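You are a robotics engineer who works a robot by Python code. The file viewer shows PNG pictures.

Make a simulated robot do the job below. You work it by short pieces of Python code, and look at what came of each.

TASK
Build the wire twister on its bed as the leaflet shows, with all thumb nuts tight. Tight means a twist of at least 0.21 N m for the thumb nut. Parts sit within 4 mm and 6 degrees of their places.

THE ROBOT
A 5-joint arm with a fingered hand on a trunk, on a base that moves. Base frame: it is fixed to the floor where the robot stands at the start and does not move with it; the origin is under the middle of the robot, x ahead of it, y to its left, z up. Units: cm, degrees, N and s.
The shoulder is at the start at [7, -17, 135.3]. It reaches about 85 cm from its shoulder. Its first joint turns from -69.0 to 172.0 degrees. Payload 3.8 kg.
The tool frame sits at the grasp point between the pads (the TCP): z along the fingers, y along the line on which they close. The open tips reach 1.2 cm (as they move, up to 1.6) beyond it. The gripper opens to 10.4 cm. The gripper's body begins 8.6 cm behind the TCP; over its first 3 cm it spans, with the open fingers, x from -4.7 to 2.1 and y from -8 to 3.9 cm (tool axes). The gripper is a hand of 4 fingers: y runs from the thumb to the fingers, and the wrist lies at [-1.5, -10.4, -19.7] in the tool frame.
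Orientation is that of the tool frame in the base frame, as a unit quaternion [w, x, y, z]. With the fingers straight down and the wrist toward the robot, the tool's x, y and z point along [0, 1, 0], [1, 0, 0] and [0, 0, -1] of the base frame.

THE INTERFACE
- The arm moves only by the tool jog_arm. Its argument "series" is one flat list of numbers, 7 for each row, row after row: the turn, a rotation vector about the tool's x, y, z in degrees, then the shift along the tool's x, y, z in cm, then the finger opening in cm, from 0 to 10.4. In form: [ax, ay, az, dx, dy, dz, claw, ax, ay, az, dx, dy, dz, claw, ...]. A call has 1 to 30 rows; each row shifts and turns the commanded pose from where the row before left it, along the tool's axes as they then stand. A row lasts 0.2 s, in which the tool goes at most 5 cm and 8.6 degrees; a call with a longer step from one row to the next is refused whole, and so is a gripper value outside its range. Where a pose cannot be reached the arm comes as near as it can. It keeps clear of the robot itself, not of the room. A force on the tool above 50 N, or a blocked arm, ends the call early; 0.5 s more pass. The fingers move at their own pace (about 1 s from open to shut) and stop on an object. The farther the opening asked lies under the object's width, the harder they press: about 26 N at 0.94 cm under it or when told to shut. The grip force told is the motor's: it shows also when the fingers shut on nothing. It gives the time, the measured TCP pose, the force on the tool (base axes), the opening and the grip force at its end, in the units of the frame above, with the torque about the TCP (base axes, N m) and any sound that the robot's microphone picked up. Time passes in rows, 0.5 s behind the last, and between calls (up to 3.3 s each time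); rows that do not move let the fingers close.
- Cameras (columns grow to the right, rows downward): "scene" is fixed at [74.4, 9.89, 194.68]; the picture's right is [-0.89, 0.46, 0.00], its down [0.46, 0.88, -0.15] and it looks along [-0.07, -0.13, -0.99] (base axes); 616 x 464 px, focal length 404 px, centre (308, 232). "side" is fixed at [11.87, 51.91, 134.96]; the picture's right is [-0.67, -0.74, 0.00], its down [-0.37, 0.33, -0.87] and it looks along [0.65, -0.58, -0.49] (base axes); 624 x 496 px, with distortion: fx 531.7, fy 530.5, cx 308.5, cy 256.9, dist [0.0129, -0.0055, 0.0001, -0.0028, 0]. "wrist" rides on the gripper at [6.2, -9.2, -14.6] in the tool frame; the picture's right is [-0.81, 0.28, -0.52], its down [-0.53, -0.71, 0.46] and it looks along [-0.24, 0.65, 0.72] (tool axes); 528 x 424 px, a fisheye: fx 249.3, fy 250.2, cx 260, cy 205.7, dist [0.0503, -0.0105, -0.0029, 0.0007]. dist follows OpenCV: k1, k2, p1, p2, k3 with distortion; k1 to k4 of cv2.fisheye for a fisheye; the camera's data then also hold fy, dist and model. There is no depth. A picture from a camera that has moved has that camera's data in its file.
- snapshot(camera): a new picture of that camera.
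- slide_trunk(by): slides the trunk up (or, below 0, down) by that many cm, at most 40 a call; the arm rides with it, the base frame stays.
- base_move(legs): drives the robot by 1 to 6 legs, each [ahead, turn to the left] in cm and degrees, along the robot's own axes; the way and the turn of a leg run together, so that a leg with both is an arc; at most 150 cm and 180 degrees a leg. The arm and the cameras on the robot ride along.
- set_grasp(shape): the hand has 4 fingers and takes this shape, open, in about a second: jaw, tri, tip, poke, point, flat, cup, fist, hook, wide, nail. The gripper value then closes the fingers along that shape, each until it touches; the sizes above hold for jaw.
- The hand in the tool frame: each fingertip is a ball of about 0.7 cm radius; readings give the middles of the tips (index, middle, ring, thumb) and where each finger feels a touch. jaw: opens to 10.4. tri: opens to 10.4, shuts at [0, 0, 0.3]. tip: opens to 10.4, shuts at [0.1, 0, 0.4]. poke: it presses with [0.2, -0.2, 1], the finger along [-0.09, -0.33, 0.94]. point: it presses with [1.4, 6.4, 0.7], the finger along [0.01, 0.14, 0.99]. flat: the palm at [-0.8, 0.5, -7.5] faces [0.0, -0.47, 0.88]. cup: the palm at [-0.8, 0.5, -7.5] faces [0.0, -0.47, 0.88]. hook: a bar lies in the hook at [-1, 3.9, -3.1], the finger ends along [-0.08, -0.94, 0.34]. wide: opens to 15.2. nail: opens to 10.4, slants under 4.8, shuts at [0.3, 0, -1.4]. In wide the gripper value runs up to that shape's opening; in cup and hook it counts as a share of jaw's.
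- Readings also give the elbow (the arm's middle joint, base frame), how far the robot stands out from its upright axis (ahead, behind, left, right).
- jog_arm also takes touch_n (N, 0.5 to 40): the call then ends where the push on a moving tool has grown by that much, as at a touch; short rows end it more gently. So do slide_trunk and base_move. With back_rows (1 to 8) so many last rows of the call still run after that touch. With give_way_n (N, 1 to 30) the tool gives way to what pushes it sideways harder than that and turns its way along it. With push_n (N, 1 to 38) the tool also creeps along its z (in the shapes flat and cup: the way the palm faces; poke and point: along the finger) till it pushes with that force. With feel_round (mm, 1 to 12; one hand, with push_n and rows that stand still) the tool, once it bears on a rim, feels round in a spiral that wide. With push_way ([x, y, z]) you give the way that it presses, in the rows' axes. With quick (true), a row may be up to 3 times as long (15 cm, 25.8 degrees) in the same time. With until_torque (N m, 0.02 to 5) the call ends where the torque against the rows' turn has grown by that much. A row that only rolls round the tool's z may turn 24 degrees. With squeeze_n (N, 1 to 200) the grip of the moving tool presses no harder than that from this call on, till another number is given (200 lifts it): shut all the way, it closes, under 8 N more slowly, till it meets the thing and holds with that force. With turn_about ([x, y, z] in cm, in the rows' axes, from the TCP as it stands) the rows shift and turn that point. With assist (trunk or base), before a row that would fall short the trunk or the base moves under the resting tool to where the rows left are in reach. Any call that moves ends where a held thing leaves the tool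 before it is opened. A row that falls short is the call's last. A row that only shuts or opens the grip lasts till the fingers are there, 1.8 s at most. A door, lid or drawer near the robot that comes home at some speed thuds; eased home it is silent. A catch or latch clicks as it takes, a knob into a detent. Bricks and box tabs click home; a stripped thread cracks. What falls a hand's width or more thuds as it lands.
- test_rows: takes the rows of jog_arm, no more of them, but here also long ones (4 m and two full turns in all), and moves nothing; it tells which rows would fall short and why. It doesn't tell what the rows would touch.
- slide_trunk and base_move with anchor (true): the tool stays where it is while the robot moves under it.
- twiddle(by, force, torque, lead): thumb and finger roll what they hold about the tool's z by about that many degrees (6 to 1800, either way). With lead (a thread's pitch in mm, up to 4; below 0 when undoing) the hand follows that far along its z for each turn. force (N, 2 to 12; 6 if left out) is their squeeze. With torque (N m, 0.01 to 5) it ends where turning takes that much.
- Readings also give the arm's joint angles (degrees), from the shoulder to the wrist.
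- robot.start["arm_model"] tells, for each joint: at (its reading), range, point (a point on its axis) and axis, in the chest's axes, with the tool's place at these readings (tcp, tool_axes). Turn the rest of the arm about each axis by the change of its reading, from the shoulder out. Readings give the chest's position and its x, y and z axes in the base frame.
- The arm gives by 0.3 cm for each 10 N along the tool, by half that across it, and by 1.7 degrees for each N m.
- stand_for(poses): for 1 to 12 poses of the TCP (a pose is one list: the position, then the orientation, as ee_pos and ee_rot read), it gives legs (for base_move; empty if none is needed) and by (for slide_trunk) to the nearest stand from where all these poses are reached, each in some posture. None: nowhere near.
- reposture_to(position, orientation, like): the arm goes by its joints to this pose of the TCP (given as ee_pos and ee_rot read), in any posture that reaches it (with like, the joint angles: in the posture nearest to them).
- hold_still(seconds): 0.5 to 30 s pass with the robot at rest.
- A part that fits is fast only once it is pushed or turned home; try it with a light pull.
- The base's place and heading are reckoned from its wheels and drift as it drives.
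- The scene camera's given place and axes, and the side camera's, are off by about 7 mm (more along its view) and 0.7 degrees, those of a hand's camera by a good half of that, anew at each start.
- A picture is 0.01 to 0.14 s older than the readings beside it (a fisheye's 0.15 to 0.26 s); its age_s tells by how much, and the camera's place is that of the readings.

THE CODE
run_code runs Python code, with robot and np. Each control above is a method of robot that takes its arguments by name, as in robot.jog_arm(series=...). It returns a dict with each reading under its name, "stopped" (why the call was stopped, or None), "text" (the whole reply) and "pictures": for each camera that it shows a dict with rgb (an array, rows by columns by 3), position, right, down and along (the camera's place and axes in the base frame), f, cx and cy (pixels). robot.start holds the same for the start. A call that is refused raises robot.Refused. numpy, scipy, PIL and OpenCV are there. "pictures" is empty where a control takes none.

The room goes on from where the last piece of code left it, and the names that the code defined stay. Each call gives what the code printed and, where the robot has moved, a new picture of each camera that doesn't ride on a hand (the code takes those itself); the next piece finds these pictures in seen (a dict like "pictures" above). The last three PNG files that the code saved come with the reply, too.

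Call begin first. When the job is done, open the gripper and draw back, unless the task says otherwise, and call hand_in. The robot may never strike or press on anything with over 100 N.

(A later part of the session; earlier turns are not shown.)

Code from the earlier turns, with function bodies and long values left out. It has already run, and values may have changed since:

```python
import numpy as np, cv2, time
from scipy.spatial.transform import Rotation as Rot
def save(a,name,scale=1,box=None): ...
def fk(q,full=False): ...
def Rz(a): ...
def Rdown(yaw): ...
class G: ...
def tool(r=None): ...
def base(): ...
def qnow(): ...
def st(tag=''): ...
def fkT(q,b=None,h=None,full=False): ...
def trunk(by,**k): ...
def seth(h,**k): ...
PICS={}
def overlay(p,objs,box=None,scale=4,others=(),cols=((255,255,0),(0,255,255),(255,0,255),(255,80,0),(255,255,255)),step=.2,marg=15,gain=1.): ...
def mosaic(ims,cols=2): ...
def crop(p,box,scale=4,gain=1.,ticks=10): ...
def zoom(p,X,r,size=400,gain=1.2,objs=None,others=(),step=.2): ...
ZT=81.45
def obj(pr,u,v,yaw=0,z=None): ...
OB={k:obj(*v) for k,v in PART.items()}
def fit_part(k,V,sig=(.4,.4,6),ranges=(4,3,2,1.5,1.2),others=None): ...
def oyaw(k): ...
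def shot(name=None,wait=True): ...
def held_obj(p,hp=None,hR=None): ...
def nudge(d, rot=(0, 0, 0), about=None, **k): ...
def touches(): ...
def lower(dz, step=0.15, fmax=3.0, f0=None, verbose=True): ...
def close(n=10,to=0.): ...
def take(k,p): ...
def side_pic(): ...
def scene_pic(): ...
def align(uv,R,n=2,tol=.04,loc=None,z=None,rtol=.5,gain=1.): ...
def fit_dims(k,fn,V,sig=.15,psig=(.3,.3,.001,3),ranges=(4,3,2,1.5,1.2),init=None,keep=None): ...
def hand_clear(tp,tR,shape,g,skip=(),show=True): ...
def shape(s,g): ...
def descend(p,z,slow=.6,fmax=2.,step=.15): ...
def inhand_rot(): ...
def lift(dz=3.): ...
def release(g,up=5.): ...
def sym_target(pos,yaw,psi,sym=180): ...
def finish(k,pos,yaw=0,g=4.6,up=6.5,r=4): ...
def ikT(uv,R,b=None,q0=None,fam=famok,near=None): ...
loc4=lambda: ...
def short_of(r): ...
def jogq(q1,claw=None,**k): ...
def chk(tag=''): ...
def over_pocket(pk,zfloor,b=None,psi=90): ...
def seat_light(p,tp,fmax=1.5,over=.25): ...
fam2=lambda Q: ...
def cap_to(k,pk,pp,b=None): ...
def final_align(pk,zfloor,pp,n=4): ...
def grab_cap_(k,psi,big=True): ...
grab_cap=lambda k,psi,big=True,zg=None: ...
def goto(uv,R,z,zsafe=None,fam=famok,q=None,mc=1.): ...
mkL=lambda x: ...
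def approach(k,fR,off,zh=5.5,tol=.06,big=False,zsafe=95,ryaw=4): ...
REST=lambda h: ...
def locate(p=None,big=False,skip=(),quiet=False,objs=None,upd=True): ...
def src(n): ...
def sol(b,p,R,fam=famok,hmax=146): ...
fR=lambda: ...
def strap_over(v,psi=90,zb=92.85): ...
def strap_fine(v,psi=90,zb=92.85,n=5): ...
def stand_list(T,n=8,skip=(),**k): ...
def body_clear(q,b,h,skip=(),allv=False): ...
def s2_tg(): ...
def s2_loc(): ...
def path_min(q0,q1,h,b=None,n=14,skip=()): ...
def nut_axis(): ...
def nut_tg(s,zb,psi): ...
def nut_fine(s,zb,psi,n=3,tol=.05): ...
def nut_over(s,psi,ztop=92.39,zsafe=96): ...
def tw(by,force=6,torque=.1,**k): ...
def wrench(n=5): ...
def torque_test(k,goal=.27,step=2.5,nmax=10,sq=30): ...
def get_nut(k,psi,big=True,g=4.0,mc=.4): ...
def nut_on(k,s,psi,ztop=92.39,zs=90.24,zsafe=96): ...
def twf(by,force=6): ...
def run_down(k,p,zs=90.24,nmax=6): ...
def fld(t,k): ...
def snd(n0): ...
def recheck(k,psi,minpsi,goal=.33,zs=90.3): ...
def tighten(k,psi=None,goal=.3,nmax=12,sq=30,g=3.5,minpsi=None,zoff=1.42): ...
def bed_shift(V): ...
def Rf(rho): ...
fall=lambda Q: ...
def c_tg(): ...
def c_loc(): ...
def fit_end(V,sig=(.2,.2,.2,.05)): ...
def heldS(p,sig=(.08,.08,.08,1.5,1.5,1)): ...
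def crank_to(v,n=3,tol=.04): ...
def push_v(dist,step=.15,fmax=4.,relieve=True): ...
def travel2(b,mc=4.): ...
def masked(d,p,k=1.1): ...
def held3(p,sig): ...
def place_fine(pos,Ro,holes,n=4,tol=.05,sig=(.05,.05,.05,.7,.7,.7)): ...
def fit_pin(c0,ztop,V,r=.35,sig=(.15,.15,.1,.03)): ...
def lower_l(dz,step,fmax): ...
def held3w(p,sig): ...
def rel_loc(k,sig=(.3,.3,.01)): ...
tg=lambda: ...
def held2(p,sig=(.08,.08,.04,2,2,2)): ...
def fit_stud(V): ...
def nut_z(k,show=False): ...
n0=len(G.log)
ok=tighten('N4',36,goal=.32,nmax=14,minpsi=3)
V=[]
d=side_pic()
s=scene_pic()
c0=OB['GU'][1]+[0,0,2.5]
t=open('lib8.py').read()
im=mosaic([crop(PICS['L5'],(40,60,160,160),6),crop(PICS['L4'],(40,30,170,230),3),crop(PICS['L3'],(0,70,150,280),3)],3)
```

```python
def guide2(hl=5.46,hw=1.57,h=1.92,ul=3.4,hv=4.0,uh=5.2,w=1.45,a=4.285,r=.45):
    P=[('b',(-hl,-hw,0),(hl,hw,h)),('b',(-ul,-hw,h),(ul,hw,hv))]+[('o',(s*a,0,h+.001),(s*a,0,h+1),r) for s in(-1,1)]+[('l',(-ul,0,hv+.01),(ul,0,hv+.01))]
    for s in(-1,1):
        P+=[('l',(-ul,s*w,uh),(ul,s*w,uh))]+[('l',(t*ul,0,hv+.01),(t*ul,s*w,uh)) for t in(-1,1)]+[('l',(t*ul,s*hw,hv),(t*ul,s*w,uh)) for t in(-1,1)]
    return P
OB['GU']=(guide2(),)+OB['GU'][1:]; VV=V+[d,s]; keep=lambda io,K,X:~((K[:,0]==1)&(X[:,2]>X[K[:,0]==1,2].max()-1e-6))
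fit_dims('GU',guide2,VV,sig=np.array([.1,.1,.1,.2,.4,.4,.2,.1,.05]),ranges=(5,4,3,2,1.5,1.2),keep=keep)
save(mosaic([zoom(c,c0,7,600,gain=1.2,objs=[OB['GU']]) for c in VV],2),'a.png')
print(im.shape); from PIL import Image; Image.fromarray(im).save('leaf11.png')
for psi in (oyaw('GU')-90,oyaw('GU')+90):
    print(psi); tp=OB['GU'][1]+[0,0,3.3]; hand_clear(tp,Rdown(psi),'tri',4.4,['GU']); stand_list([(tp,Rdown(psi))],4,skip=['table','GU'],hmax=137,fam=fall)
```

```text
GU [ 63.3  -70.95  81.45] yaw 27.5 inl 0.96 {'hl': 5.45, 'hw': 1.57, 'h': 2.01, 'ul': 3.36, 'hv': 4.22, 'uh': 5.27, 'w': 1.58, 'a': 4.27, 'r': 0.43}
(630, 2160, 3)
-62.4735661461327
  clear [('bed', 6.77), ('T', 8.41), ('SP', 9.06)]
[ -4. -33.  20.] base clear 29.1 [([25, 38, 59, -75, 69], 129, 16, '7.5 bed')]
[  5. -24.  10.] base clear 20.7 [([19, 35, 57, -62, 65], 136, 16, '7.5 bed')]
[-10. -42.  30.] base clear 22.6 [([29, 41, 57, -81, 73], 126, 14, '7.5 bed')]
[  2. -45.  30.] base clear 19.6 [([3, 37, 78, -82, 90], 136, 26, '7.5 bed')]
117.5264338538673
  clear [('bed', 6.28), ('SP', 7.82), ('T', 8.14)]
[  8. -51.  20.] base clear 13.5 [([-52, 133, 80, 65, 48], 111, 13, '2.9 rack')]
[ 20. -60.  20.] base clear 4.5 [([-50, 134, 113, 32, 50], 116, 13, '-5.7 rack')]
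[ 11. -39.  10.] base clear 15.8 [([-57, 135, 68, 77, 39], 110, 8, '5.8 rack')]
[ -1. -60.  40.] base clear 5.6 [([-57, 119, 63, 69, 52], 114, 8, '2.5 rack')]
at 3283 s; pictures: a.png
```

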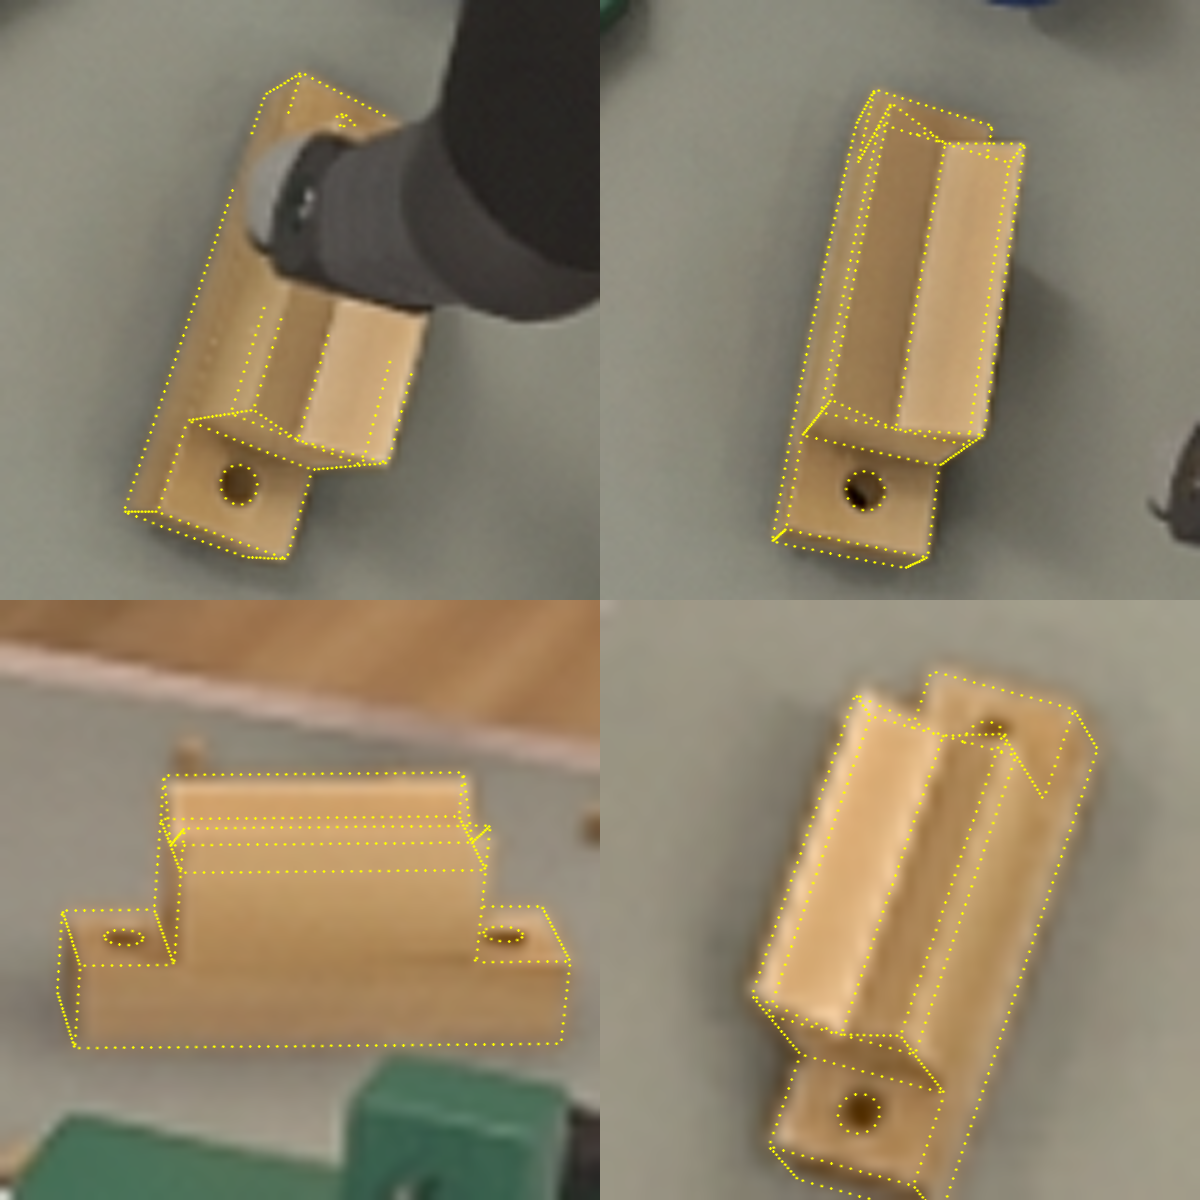

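View /workdir/runs/start0/leaf11.png

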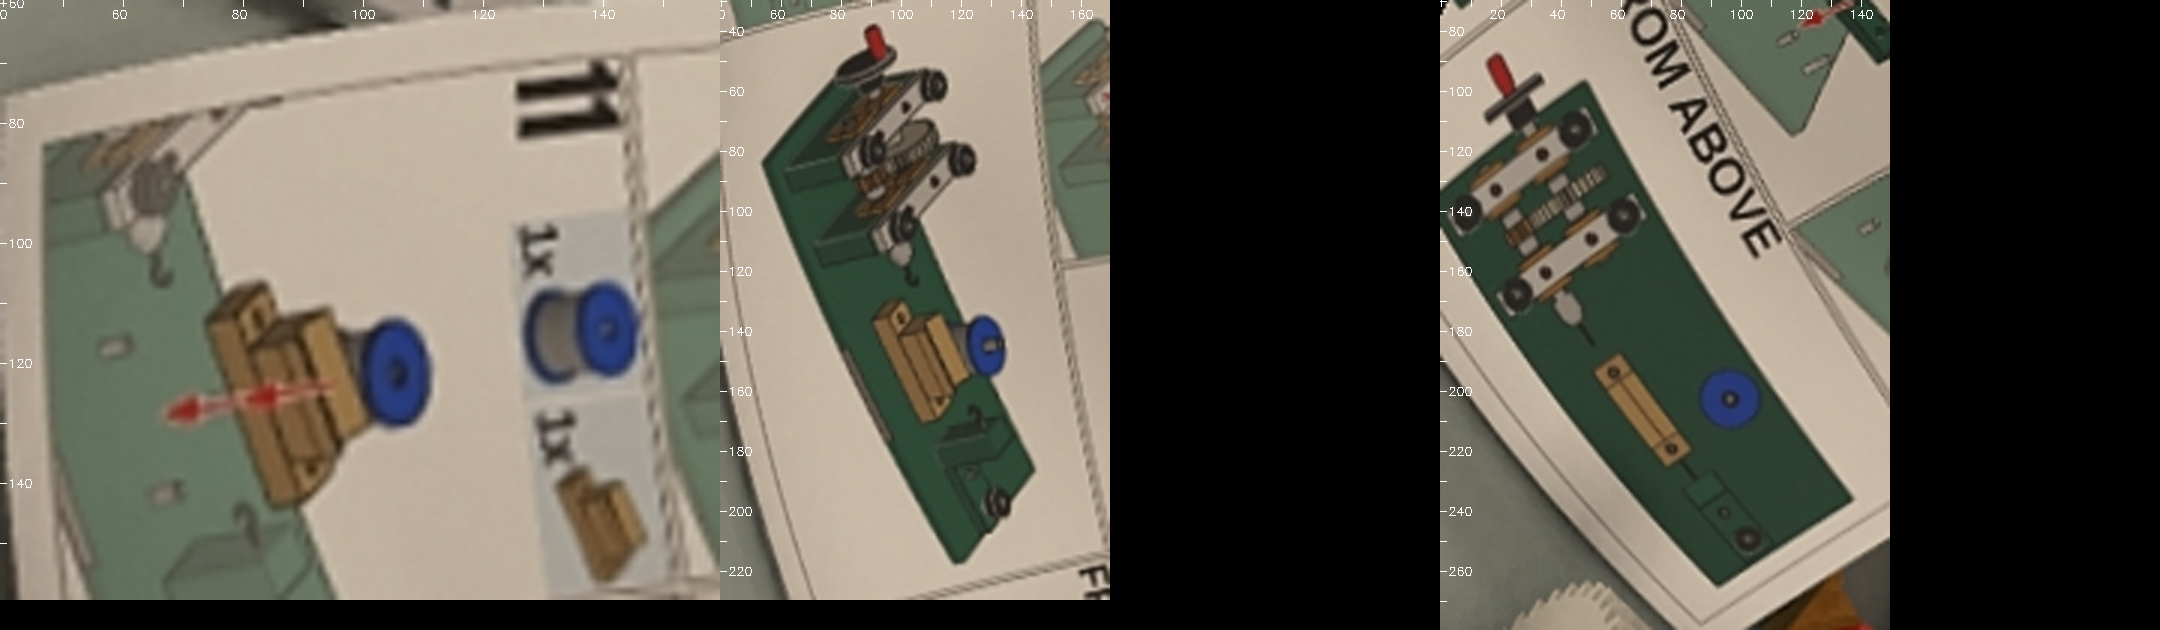

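```python
GT=np.array([54.52,-42.395,83.0]); RG=Rdown(oyaw('GU')-90); pkG=OB['GU'][1]+[0,0,3.5]; plG=GT+[0,0,3.5]
hand_clear(plG,Rdown(0),'tri',4.2,['GU'])
stand_list([(pkG,RG),(plG,Rdown(0))],4,skip=['table','GU'],hmax=138,fam=fall)
print(); stand_list([(plG,Rdown(0))],4,skip=['table','GU'],hmax=135,fam=fall,near=(-4,-33,20))
```

```text
clear [('bed', 2.48), ('T', 4.71), ('SH1', 8.39)]
[ -7. -42.  30.] base clear 22.6 [([22, 39, 58, -76, 78], 132, 16, '7.6 bed'), ([10, 19, 101, -79, 32], 130, 28, '3.3 bed')]
[-13. -51.  40.] base clear 14.6 [([29, 43, 50, -81, 81], 128, 10, '7.6 bed'), ([21, 23, 91, -82, 37], 126, 23, '3.3 bed')]
[ 17. -12. -10.] base clear 5.9 [([25, 28, 52, -52, 46], 137, 11, '7.6 bed'), ([-46, 140, 137, -38, 132], 115, 6, '3.3 bed')]

[ -1. -39.  30.] base clear 24.9 [([-2, 21, 110, -76, 37], 132, 29, '3.3 bed')]
[ 11. -15.  20.] base clear 12.5 [([-52, 79, 121, -43, 95], 131, 13, '3.3 bed')]
[ -7. -48.  40.] base clear 17.6 [([8, 24, 102, -82, 43], 129, 26, '3.3 bed')]
[  5. -39.  50.] base clear 18.3 [([-37, 48, 122, -70, 85], 134, 22, '3.3 bed')]
at 3283 s; pictures: none, as the robot has not moved
```

```python
d=side_pic(); s=scene_pic(); gm=lambda z:(OB['GU'][0],np.array([54.52,-42.395,z]),Rz(90))
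ruler=([('l',(54.62,-50.5+i*.5,87.0),(54.62,-50.5+i*.5,88.9)) for i in range(8)]+[('l',(54.62,-50.5,z),(54.62,-47,z)) for z in (87,88.9)],np.zeros(3),np.eye(3))
c1=np.array([54.55,-49,87.9])
save(mosaic([zoom(V[0],c1,3,700,gain=1.5,objs=[ruler],step=.1),zoom(V[1],c1,3,700,gain=1.5,objs=[ruler],step=.1),zoom(s,c1,4,700,gain=1.5,objs=[([('l',(53.5,-50.5+i*1.,88.),(55.5,-50.5+i*1.,88.)) for i in range(4)],np.zeros(3),np.eye(3))],step=.2),zoom(s,np.array([54.5,-42,87]),11,700,gain=1.4,objs=[gm(86)])],2),'a.png')
```

```text
at 3283 s; pictures: a.png
```

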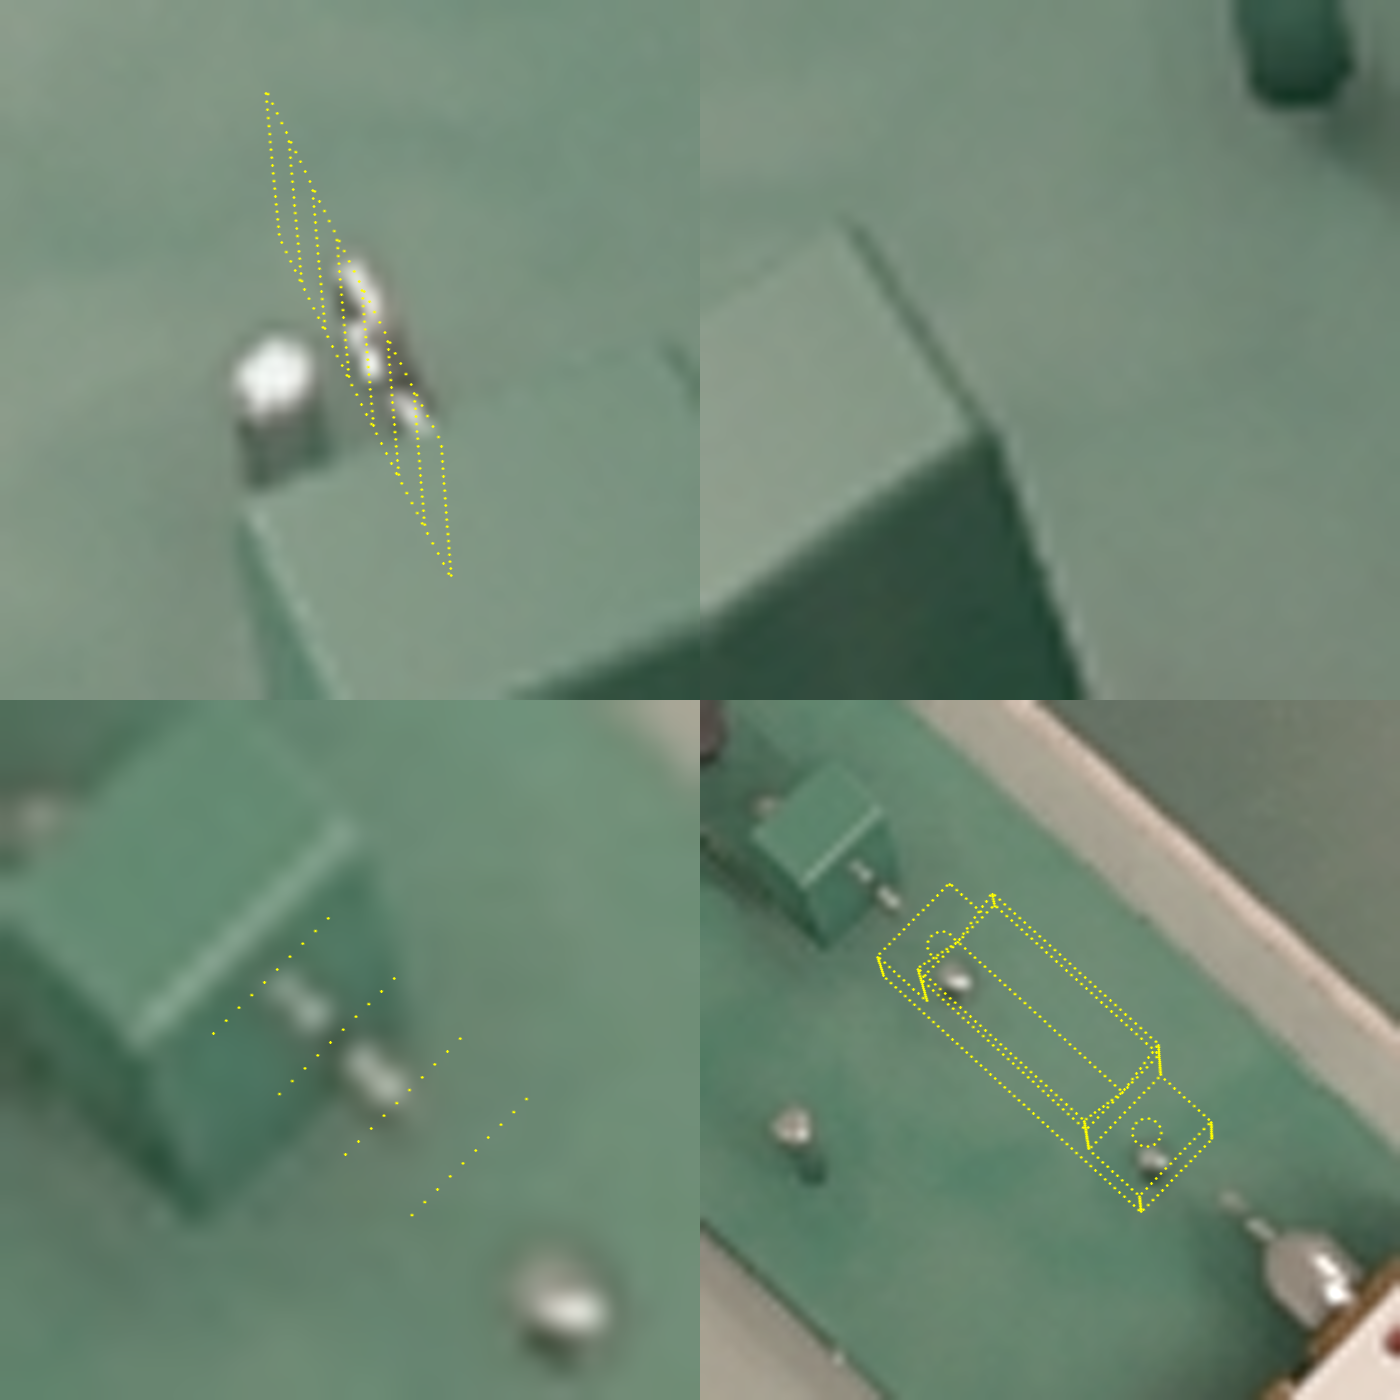

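```python
for b in [(-7,-42,30),(-4,-36,24),(-3,-38,26)]:
    print(b,[(None if s_[0] is None else (s_[0].round().tolist(),round(s_[1]),int(s_[2]))) for s_ in (sol(b,pkG,RG,fall),sol(b,plG,Rdown(0),fall))])
seth(148.4); shape('tri',4.4); st(); bG=np.array([-5,-39,27.]); qG=sol(bG,pkG,RG,fall)[0]
qm=ikT((54,-52),Rdown(15)); print(qm,path_min(qnow(),qm,148.4)); assert path_min(qnow(),qm,148.4)[0]>4; jogq(qm); chk()
travel2(bG); p=locate(big=True); st(); qG=ikT(pkG,RG,fam=fall); q0=qnow()
print(qG,[(fkT(q0+(qG-q0)*t,base(),148.4)[0].round().tolist(),'%.1f %s'%body_clear(q0+(qG-q0)*t,base(),148.4)) for t in np.linspace(0,1,9)])
```

```text
(-7, -42, 30) [([22.0, 39.0, 58.0, -76.0, 78.0], 132, 16), ([10.0, 19.0, 101.0, -79.0, 32.0], 130, 28)]
(-4, -36, 24) [([21.0, 38.0, 58.0, -72.0, 74.0], 133, 16), ([4.0, 16.0, 94.0, -64.0, 28.0], 138, 33)]
(-3, -38, 26) [([17.0, 38.0, 60.0, -72.0, 79.0], 136, 18), ([3.0, 18.0, 105.0, -75.0, 30.0], 133, 33)]
 p [ 61.96 -75.2  115.48] yaw 10.5 tilt [-0.2  0.3] base [ -2.9 -24.9  27.5] h 148.4 q [-55  96  44  36 110] F [-0.6  0.3  0.6] M [ 0.01 -0.01  0.01] gap 4.35 grip 0.0 {'mean force': [-0.04, 0.13, 0.0]}
[-54.24  94.3   98.45 -15.97 104.4 ] (8.323142760484131, 'rack')
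  legs [[8.0, 0.0], [0.0, 35.1], [-20.2, 0.0], [0.0, -35.6]] (11.096692903930483, 'bed')
  drove to [ -5.4 -39.2  26.3]
  loc d [ 0.16  0.09 -0.05  0.04 -0.04 -0.  ] sd [0.03 0.02 0.03] inl 0.86 n 979
 p [ 50.84 -67.6  104.61] yaw 13.8 tilt [ 0.2 -0.3] base [ -5.3 -39.1  26.3] h 148.4 q [-54  94  99 -16 104] F [ 0.  -0.9  0. ] M [0. 0. 0.] gap 4.38 grip 0.0 {'mean force': [-0.16, 0.25, 0.11]}
[ 21.18  38.75  60.59 -76.68  75.97] [([51.0, -68.0, 105.0], '12.8 rack'), ([57.0, -72.0, 107.0], '11.3 rack'), ([60.0, -77.0, 110.0], '10.1 rack'), ([62.0, -81.0, 111.0], '6.7 rack'), ([63.0, -84.0, 110.0], '4.1 rack'), ([63.0, -84.0, 108.0], '3.5 rack'), ([63.0, -82.0, 106.0], '5.1 rack'), ([63.0, -78.0, 103.0], '9.0 rack'), ([63.0, -71.0, 101.0], '14.7 GU')]
at 3297 s; pictures: scene, side
```

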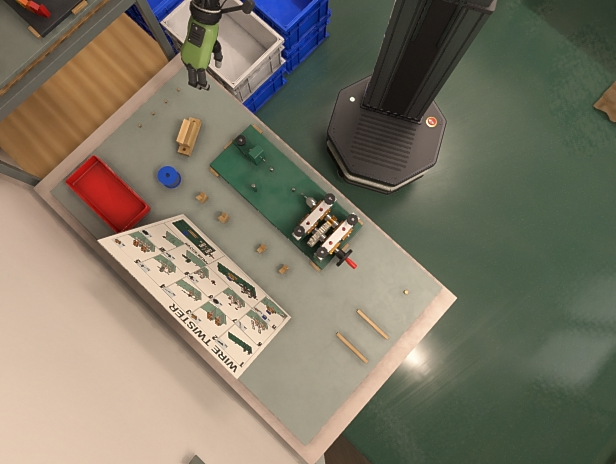

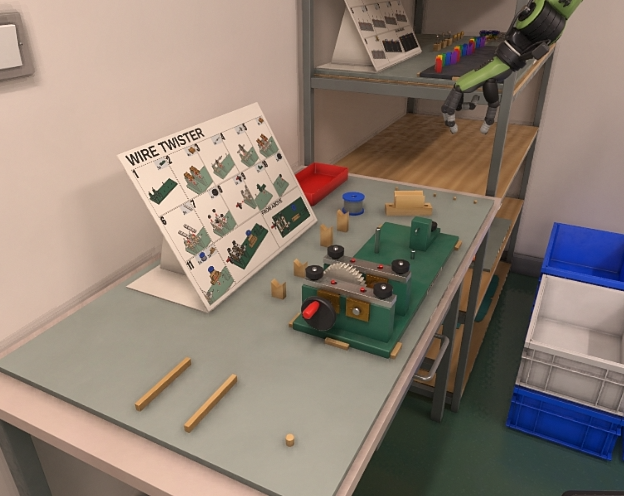

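```python
best=None
for qm in ([-15,50,100,-70,60],[-20,50,105,-60,60],[-10,40,100,-70,50],[-25,55,110,-60,70],[0,30,100,-75,45],[-20,45,100,-55,50]):
    qm=np.array(qm,float); c=min(path_min(q0,qm,148.4),path_min(qm,qG,148.4)); print(qm,fkT(qm)[0].round(),c)
    if best is None or c[0]>best[0]: best=(c[0],qm)
assert best[0]>6; jogq(best[1]); chk(); jogq(qG); chk(); p=locate(big=True); trunk(93-tool()[0][2],touch_n=3); p=locate(); fit_part('GU',[p],sig=(.3,.3,2),ranges=(3,2,1.5,1.2)); print(OB['GU'][1],oyaw('GU')); st()
save(overlay(p,[OB[k] for k in ('GU','SP','bed','T')],(0,0,528,424),2),'a.png')
```

```text
[-15.  50. 100. -70.  60.] [ 53. -70. 103.] (12.829488717931731, 'rack')
[-20.  50. 105. -60.  60.] [ 52. -66. 102.] (12.938221724857556, 'rack')
[-10.  40. 100. -70.  50.] [ 52. -64. 100.] (12.84010121115918, 'rack')
[-25.  55. 110. -60.  70.] [ 51. -65. 104.] (13.023479844786632, 'rack')
[  0.  30. 100. -75.  45.] [ 54. -55. 101.] (10.705792033929798, 'T')
[-20.  45. 100. -55.  50.] [ 50. -66.  98.] (12.230660775826804, 'GU')
  loc d [ 0.16  0.25 -0.01 -0.01  0.03  0.34] sd [0.04 0.03 0.05] inl 0.79 n 231
  loc d [-0.12  0.01  0.06  0.03  0.03 -0.23] sd [0.02 0.02 0.06] inl 0.86 n 189
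[ 63.25 -70.87  81.45] 27.535559475326906
 p [ 63.26 -70.95  92.98] yaw -62.4 tilt [-0.1  0.1] base [ -5.3 -39.1  26.4] h 140.3 q [ 21  39  60 -76  76] F [-0.2 -0.9 -0.3] M [ 0.   -0.02 -0.02] gap 4.38 grip 0.0 {'mean force': [0.04, -0.23, 0.29]}
at 3310 s; pictures: scene, side, a.png
```

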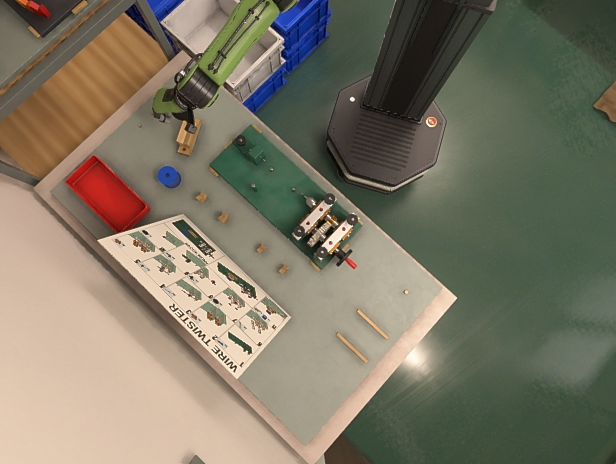

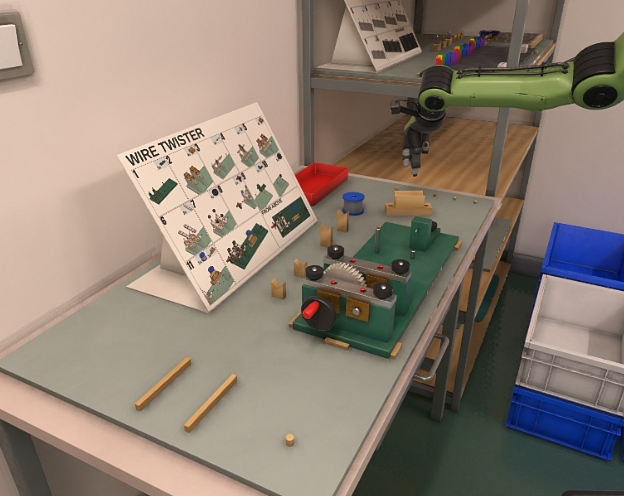

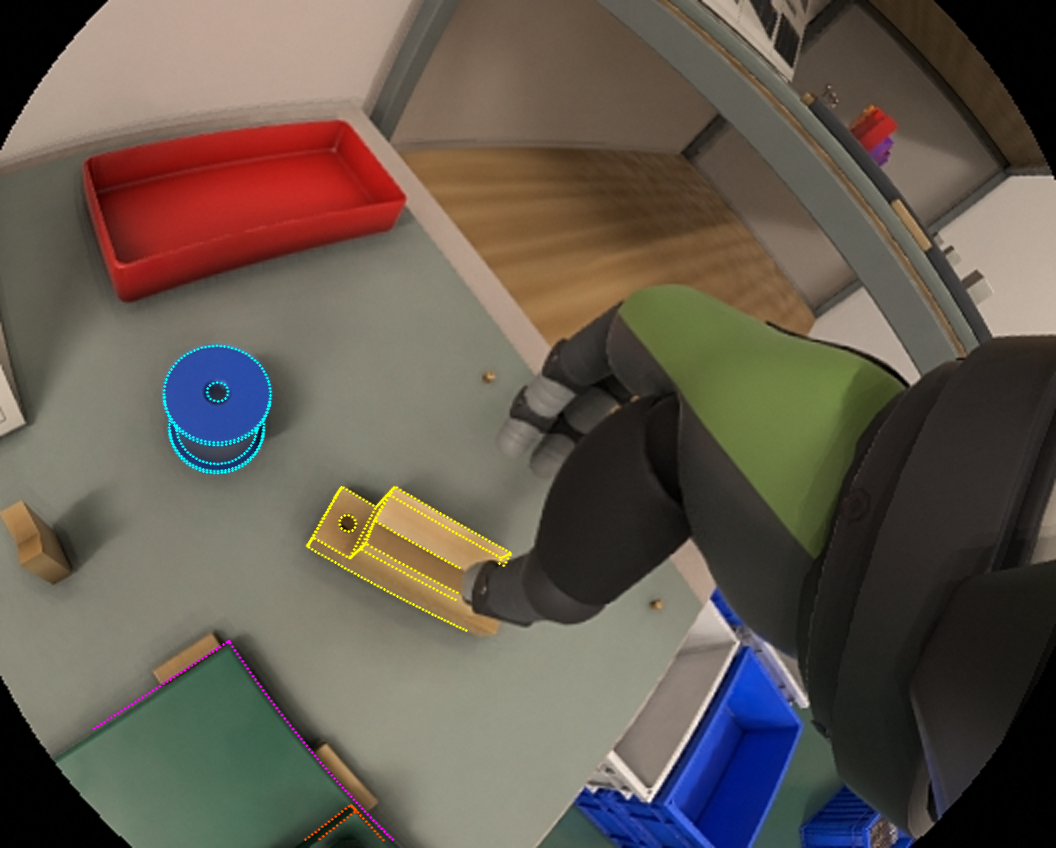

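```python
tg=lambda:(OB['GU'][1]-Rdown(oyaw('GU')-90)@[0,-.1,3.6],Rdown(oyaw('GU')-90))
p=align(tg,None,2,tol=.08,loc=rel_loc('GU',(.3,.3,1.5))); trunk(89-tool()[0][2],touch_n=3); p=align(tg,None,4,tol=.05,loc=rel_loc('GU',(.3,.3,1.))); print(OB['GU'][1],oyaw('GU'))
G.f0=np.zeros(3); d_,f=descend(p,ZT+3.6); assert f[2]<2; print(touches().get('touch')); p=shot(); close(14); take('GU',p); p=shot(); held3(p,(.15,.15,.03,.5,.5,2)); lift(4); p=shot(); V=held3(p,(.08,.08,.05,2,2,1.5)); print(G.hp,inhand_rot()); ho=held_obj(p)
save(mosaic([zoom(c,ho[1]+[0,0,2],7,600,objs=[ho],gain=1.2) for c in [p]+V],3),'a.png')
```

```text
align (0.02 0.06) rot [-0.17 -0.12 -0.09] z 92.99 inl 0.86
  align (0.06 -0.02) (-0.01 0.04) rot [-0.03 -0.13 -0.11] z 89.12 inl 0.86
[ 63.24 -70.87  81.45] 27.486823817449185
  lower 0.15:0.0 0.30:-0.2 0.45:-0.0 0.60:0.1 f [0.1 0.1 0.1] z 85.03
None
  closed gap 2.53 grip 14.3 F [-0.1  0.2 -0.2] {'touch': [[0.78, 1.44, 0.35], [-0.88, 1.53, 0.32], None, [-0.03, -1.7, 0.3]]} [[0.94, 1.94, 0.39], [-0.84, 2.01, 0.39], [-2.48, -0.51, -6.44], [0.07, -2.3, 0.34]]
  held d [-0.05 -0.12  0.02 -0.49 -0.67 -0.76] sd [0.01 0.02 0.02 0.16 0.18 0.19] inl 0.94 n 345
  lifted, load [-0.2 -0.1 -0.5] gap 2.58 {'touch': [[0.87, 1.41, 0.35], [-0.88, 1.38, 0.38], None, [0.01, -1.78, 0.33]]}
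  held d [ 0.   -0.    0.   -0.25 -0.16  0.75] sd [0.01 0.02 0.03 0.16 0.18 0.19] inl 0.89 n 331
[-0.06 -0.21  3.59] [ -0.9   0.7 179.9]
at 3329 s; pictures: scene, side, a.png
```

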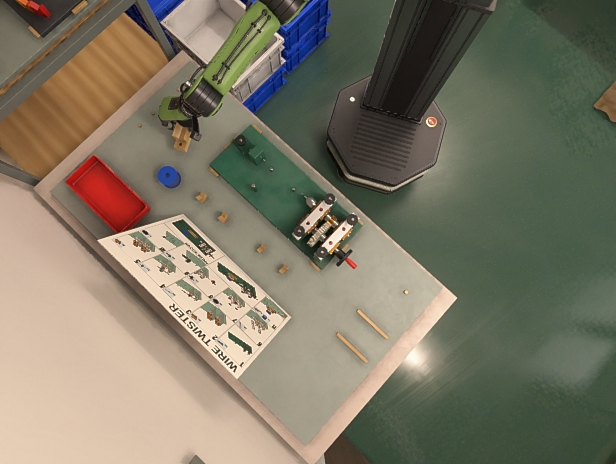

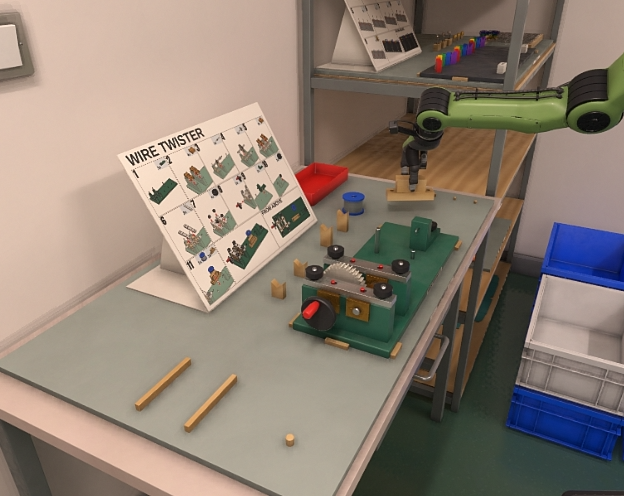

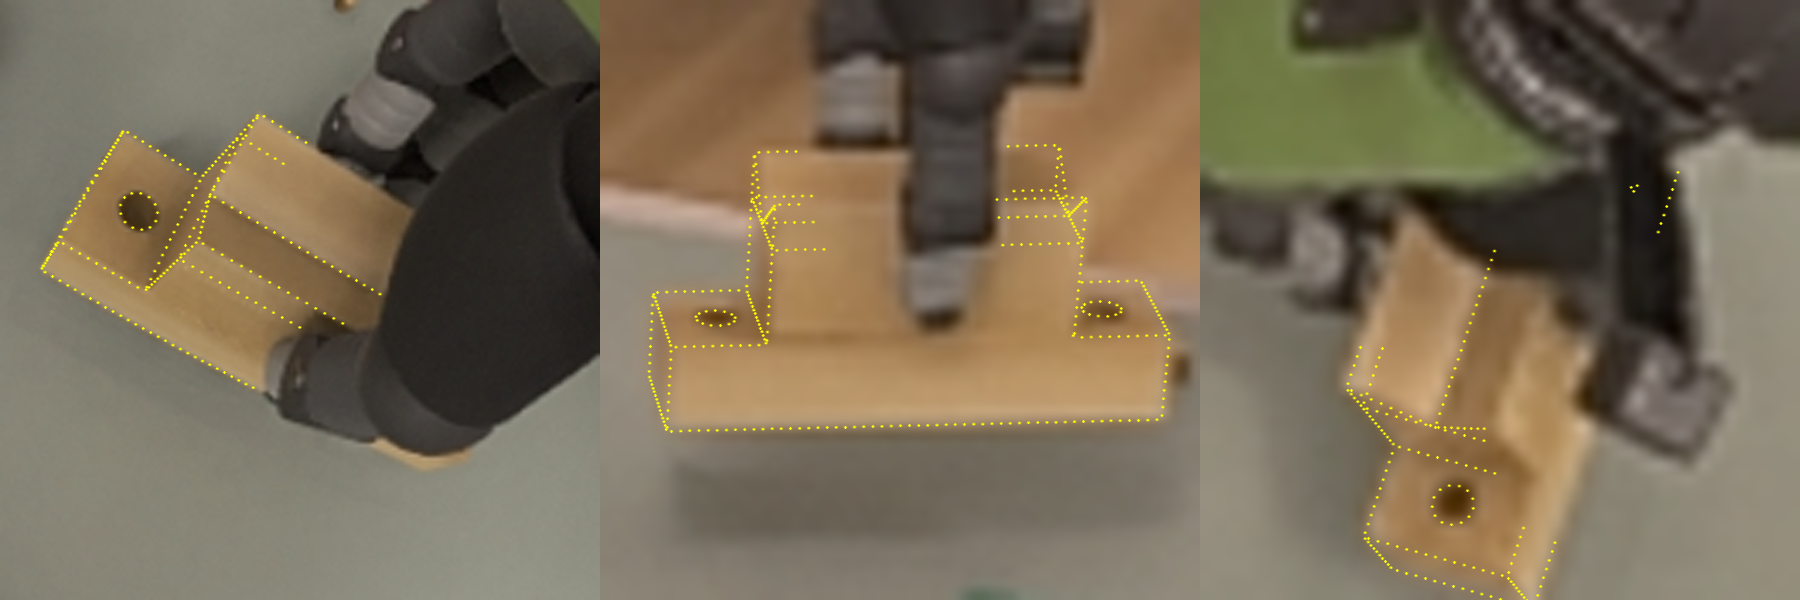

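```python
seth(148.4); tp,tR=sym_target(GT,90,0); RGo=tR@G.hR; RGo=Rz(np.degrees(np.arctan2(RGo[1,0],RGo[0,0]))); print(RGo.round(2))
q1=ikT(tp,tR,fam=fall); q0=qnow(); print(q1,fk(q1)[0][2],[(fk(ikT(tp+d_,tR,q0=q1))[0][2]-fk(q1)[0][2]).round(2) for d_ in ([1,0,0],[0,1,0])],(fk(ikT(tp,Rz(1)@tR,q0=q1))[0][2]-fk(q1)[0][2]).round(2))
print([(fkT(q0+(q1-q0)*t,base(),148.4)[0].round().tolist(),'%.1f %s'%body_clear(q0+(q1-q0)*t,base(),148.4)) for t in np.linspace(0,1,9)])
assert path_min(q0,q1,148.4)[0]>5; jogq(q1); chk(); p=locate(big=True); trunk(96-tool()[0][2],touch_n=3); p=locate(); V=held3(p,(.05,.05,.05,1,1,1)); st()
pins=[fit_pin(c,84.65,[p]+V) for c in ((54.52,-38.11),(54.52,-46.68))]
save(mosaic([zoom(c,GT+[0,0,4],9,600,objs=pins+[held_obj(p)],gain=1.4) for c in [p]+V],3),'a.png')
```

```text
[[ 0. -1.  0.]
 [ 1.  0.  0.]
 [ 0.  0.  1.]]
[  7.14  16.26  93.16 -67.84  29.32] -49.61127629143212 [np.float64(-1.04), np.float64(3.65)] -2.01
[([63.0, -71.0, 101.0], '13.3 SP'), ([63.0, -67.0, 100.0], '12.2 SP'), ([62.0, -63.0, 99.0], '11.3 T'), ([61.0, -59.0, 99.0], '8.1 T'), ([60.0, -55.0, 98.0], '5.9 T'), ([59.0, -52.0, 98.0], '5.1 T'), ([58.0, -48.0, 98.0], '5.2 T'), ([56.0, -45.0, 98.0], '5.4 T'), ([55.0, -42.0, 99.0], '6.5 T')]
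  loc d [ 0.09 -0.12 -0.04 -0.03  0.1  -0.03] sd [0.01 0.01 0.02] inl 0.85 n 1184
  loc d [-0.02 -0.13 -0.02  0.07  0.02 -0.07] sd [0.01 0.01 0.02] inl 0.85 n 1168
  held d [ 0.   -0.01  0.03  0.37  0.04 -0.03] sd [0.01 0.02 0.02 0.15 0.18 0.16] inl 0.91 n 346
 p [ 55.05 -42.36  96.02] yaw -0.1 tilt [-1.   0.8] base [ -5.3 -39.2  26.3] h 145.8 q [  8  16  92 -68  29] F [-0.3 -0.2 -1.4] M [ 0.01  0.01 -0.01] gap 2.49 grip 14.0 {'mean force': [-0.11, 0.2, -1.07], 'touch': [[0.73, 1.52, 0.42], [-0.81, 1.49, 0.43], None, [-0.03, -1.72, 0.25]]}
  pin (54.52, -38.11) [-0.05 -0.03 -0.04  0.01] sd [0.04 0.03 0.09 0.02] inl 0.84 n 26
  pin (54.52, -46.68) [-0.04 -0.02 -0.05  0.01] sd [0.04 0.04 0.07 0.02] inl 0.85 n 25
at 3339 s; pictures: scene, side, a.png
```

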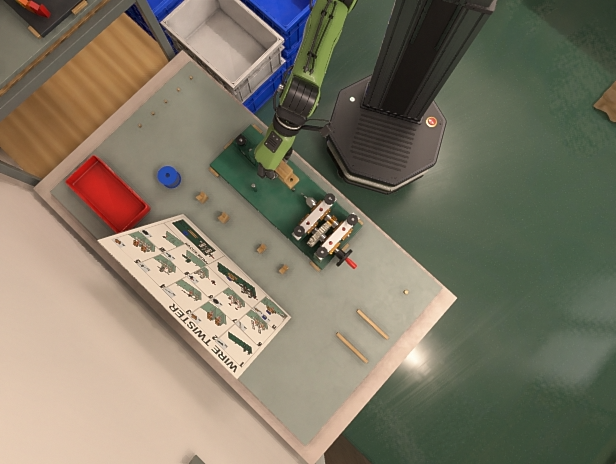

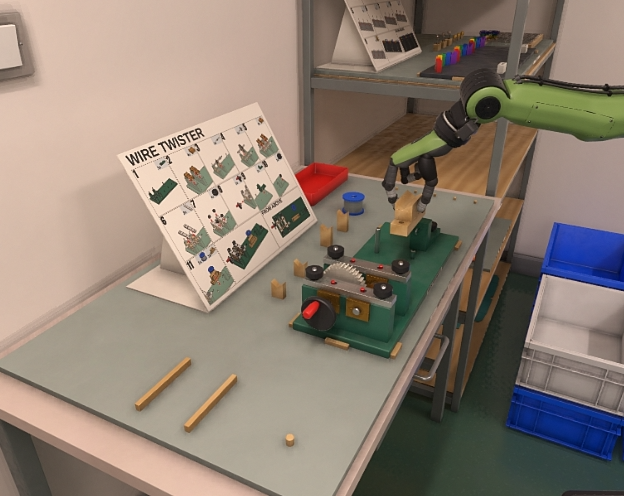

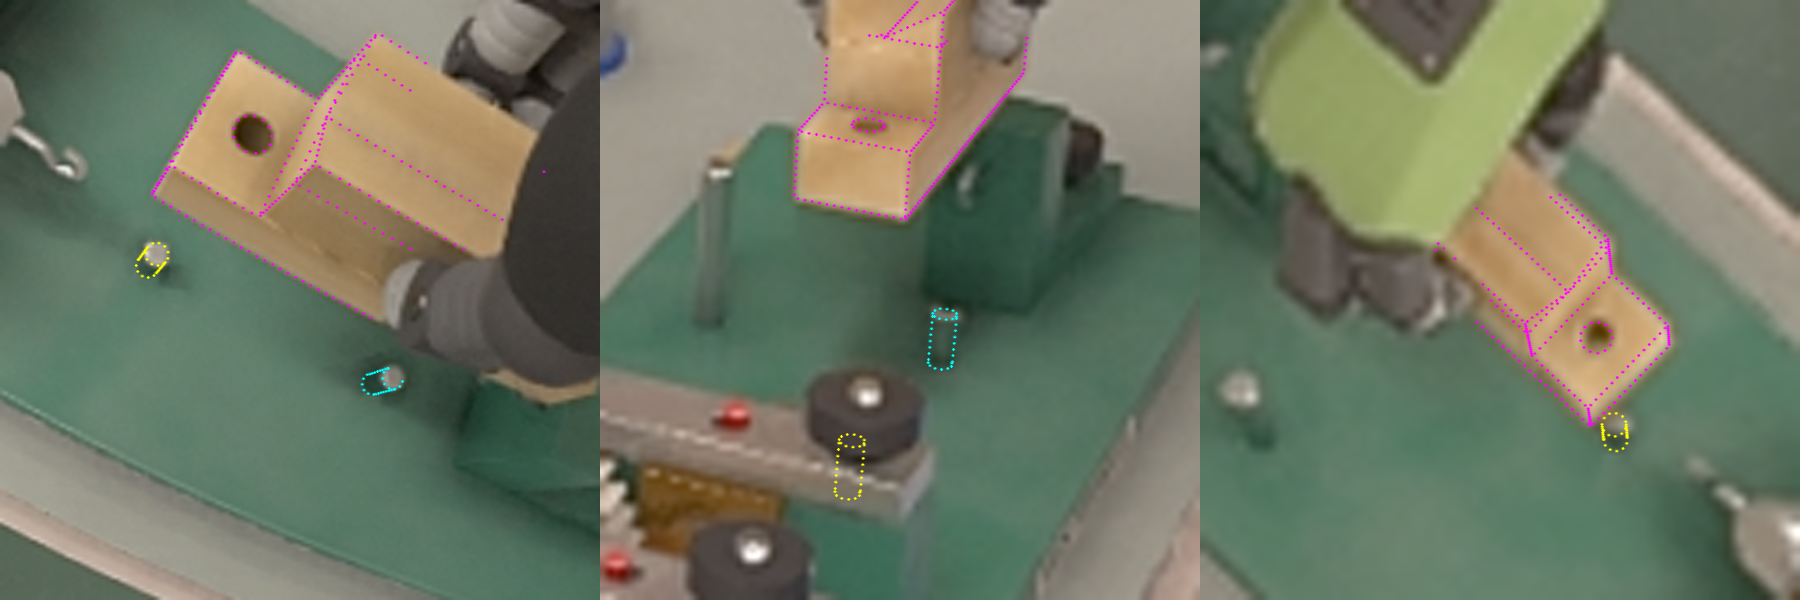

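```python
import inspect
print(st() if callable(st) else st)
print(tool(), base(), qnow())
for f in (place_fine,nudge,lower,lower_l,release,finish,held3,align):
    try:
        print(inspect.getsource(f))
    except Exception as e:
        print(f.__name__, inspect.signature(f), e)
print(G.held, G.hp, GT)
```

```text
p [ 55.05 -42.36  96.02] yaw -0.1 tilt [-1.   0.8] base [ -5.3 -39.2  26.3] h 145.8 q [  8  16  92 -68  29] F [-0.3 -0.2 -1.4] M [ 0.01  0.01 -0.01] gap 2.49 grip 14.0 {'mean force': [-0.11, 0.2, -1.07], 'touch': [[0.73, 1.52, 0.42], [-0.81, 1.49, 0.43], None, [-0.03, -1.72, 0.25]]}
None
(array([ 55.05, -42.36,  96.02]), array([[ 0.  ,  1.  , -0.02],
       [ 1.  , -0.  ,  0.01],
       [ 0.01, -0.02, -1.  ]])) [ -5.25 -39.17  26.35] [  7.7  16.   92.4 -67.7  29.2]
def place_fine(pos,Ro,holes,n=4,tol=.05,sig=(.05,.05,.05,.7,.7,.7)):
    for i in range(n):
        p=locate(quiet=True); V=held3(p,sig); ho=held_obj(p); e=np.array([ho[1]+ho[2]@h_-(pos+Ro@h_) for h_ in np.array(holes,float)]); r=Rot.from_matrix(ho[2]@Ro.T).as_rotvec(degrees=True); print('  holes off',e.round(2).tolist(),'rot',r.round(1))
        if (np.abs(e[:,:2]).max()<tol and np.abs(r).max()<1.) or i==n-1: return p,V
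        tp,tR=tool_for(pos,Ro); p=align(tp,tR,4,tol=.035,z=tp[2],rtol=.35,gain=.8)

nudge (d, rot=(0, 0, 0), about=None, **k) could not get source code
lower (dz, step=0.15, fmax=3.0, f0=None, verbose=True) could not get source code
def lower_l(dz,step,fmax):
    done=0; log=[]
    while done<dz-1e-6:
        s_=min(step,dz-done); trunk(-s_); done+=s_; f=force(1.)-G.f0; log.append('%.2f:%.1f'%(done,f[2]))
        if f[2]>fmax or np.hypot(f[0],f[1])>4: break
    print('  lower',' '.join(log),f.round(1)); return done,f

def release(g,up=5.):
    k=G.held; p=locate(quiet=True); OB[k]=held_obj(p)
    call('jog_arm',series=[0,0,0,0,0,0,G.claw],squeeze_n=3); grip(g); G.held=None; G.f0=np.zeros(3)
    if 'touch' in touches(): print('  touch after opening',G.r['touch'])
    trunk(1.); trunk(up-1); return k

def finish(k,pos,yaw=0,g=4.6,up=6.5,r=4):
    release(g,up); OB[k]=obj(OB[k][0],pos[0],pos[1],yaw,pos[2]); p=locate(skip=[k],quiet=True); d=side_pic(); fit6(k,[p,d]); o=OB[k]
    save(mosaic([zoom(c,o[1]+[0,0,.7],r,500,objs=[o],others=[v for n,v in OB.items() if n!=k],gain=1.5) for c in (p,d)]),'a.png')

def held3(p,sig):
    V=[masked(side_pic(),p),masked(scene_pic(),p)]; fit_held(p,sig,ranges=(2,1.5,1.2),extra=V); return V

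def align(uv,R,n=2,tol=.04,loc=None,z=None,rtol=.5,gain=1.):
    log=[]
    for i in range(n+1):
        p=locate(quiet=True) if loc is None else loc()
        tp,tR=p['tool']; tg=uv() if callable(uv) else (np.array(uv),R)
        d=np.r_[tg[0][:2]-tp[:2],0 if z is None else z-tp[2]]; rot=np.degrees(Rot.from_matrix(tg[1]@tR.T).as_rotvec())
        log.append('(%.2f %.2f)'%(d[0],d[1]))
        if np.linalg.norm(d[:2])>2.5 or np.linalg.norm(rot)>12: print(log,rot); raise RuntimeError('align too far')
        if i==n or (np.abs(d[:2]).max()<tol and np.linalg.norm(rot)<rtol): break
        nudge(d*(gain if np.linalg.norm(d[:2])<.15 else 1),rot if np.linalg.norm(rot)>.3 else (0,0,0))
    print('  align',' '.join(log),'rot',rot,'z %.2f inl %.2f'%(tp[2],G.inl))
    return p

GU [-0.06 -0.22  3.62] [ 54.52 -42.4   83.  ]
at 3339 s; pictures: none, as the robot has not moved
```

```python
p=locate(quiet=True); V=held3(p,(.05,.05,.05,.7,.7,.7)); ho=held_obj(p)
print(ho[0],ho[1],Rot.from_matrix(ho[2]).as_rotvec(degrees=True))
from PIL import Image
save(p['rgb'],'a.png')
d=side_pic(); s=scene_pic()
save(d['rgb'],'b.png'); save(s['rgb'],'c.png')
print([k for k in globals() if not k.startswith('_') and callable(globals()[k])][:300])
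```

```text
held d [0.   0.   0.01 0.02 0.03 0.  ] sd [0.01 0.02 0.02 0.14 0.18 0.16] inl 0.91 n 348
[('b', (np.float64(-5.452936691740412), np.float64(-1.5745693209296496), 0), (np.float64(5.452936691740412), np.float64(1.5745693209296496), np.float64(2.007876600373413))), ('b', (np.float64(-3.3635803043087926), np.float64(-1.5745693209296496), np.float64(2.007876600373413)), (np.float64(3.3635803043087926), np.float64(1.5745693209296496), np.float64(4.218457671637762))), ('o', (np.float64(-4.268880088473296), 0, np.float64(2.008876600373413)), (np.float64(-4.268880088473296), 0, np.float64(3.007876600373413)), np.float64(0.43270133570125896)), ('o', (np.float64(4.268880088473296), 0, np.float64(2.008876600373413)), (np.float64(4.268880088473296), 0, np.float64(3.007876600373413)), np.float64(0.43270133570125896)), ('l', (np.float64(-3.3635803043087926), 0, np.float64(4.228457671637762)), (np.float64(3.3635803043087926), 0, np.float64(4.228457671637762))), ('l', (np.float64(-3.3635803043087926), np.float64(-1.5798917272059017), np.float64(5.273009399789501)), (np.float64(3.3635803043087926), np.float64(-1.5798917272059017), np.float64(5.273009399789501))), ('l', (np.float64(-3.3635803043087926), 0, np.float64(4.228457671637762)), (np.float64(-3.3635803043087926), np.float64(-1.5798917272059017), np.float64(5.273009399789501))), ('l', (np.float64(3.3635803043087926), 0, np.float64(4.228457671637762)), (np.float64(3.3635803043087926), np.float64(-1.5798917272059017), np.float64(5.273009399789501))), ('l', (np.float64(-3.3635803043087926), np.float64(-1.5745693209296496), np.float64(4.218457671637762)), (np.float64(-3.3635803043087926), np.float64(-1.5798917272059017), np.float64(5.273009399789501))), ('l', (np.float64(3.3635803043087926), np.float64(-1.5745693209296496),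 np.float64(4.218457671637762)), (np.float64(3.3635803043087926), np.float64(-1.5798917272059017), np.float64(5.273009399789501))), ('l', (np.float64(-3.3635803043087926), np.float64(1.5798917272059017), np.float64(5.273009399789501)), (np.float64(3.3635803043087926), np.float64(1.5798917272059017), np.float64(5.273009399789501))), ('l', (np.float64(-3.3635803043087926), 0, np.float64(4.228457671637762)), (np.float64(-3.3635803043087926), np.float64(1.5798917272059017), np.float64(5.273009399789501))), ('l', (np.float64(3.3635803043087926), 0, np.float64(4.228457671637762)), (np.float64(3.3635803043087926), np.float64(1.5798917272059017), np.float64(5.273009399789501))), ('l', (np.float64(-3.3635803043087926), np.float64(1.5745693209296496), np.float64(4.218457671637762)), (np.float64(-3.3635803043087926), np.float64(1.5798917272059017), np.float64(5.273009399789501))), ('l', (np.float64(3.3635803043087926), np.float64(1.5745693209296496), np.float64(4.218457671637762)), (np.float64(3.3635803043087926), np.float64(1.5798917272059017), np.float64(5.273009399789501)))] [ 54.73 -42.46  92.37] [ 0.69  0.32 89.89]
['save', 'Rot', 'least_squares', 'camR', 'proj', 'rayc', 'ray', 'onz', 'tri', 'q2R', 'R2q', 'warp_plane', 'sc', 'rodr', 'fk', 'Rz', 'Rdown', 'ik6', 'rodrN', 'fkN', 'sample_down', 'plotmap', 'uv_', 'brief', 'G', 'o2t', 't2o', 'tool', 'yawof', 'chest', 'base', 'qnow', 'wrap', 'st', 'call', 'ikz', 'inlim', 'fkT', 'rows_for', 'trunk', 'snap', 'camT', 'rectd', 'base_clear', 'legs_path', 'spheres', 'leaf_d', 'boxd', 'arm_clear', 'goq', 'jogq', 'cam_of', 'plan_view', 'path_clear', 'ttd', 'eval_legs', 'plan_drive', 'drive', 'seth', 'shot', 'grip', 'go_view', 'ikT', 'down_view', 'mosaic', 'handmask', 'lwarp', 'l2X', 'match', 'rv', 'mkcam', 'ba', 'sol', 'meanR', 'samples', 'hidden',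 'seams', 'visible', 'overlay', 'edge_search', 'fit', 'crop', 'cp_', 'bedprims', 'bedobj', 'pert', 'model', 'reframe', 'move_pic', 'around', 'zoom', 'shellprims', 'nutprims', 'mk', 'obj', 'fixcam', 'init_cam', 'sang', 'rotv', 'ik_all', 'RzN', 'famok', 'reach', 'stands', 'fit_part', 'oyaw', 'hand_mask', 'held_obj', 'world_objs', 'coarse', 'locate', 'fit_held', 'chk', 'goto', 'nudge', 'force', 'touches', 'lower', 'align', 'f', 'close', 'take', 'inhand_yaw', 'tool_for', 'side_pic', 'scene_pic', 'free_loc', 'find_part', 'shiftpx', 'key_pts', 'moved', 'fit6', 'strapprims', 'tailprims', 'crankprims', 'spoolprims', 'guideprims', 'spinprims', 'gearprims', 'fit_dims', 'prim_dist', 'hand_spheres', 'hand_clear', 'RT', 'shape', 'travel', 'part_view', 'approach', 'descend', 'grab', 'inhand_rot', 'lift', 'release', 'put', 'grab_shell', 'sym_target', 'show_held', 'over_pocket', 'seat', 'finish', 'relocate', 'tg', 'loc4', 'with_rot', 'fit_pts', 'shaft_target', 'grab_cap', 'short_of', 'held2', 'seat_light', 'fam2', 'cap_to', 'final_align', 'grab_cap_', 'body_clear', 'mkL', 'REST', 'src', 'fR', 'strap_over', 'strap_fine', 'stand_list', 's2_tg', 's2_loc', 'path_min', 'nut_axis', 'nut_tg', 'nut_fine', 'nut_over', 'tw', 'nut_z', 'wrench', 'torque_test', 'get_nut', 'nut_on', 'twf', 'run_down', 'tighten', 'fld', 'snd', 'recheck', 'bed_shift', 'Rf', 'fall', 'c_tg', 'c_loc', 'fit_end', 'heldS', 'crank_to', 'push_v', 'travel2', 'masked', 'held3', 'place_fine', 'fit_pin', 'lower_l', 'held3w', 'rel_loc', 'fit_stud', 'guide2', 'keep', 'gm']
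at 3339 s; pictures: scene, side, a.png, b.png, c.png
```

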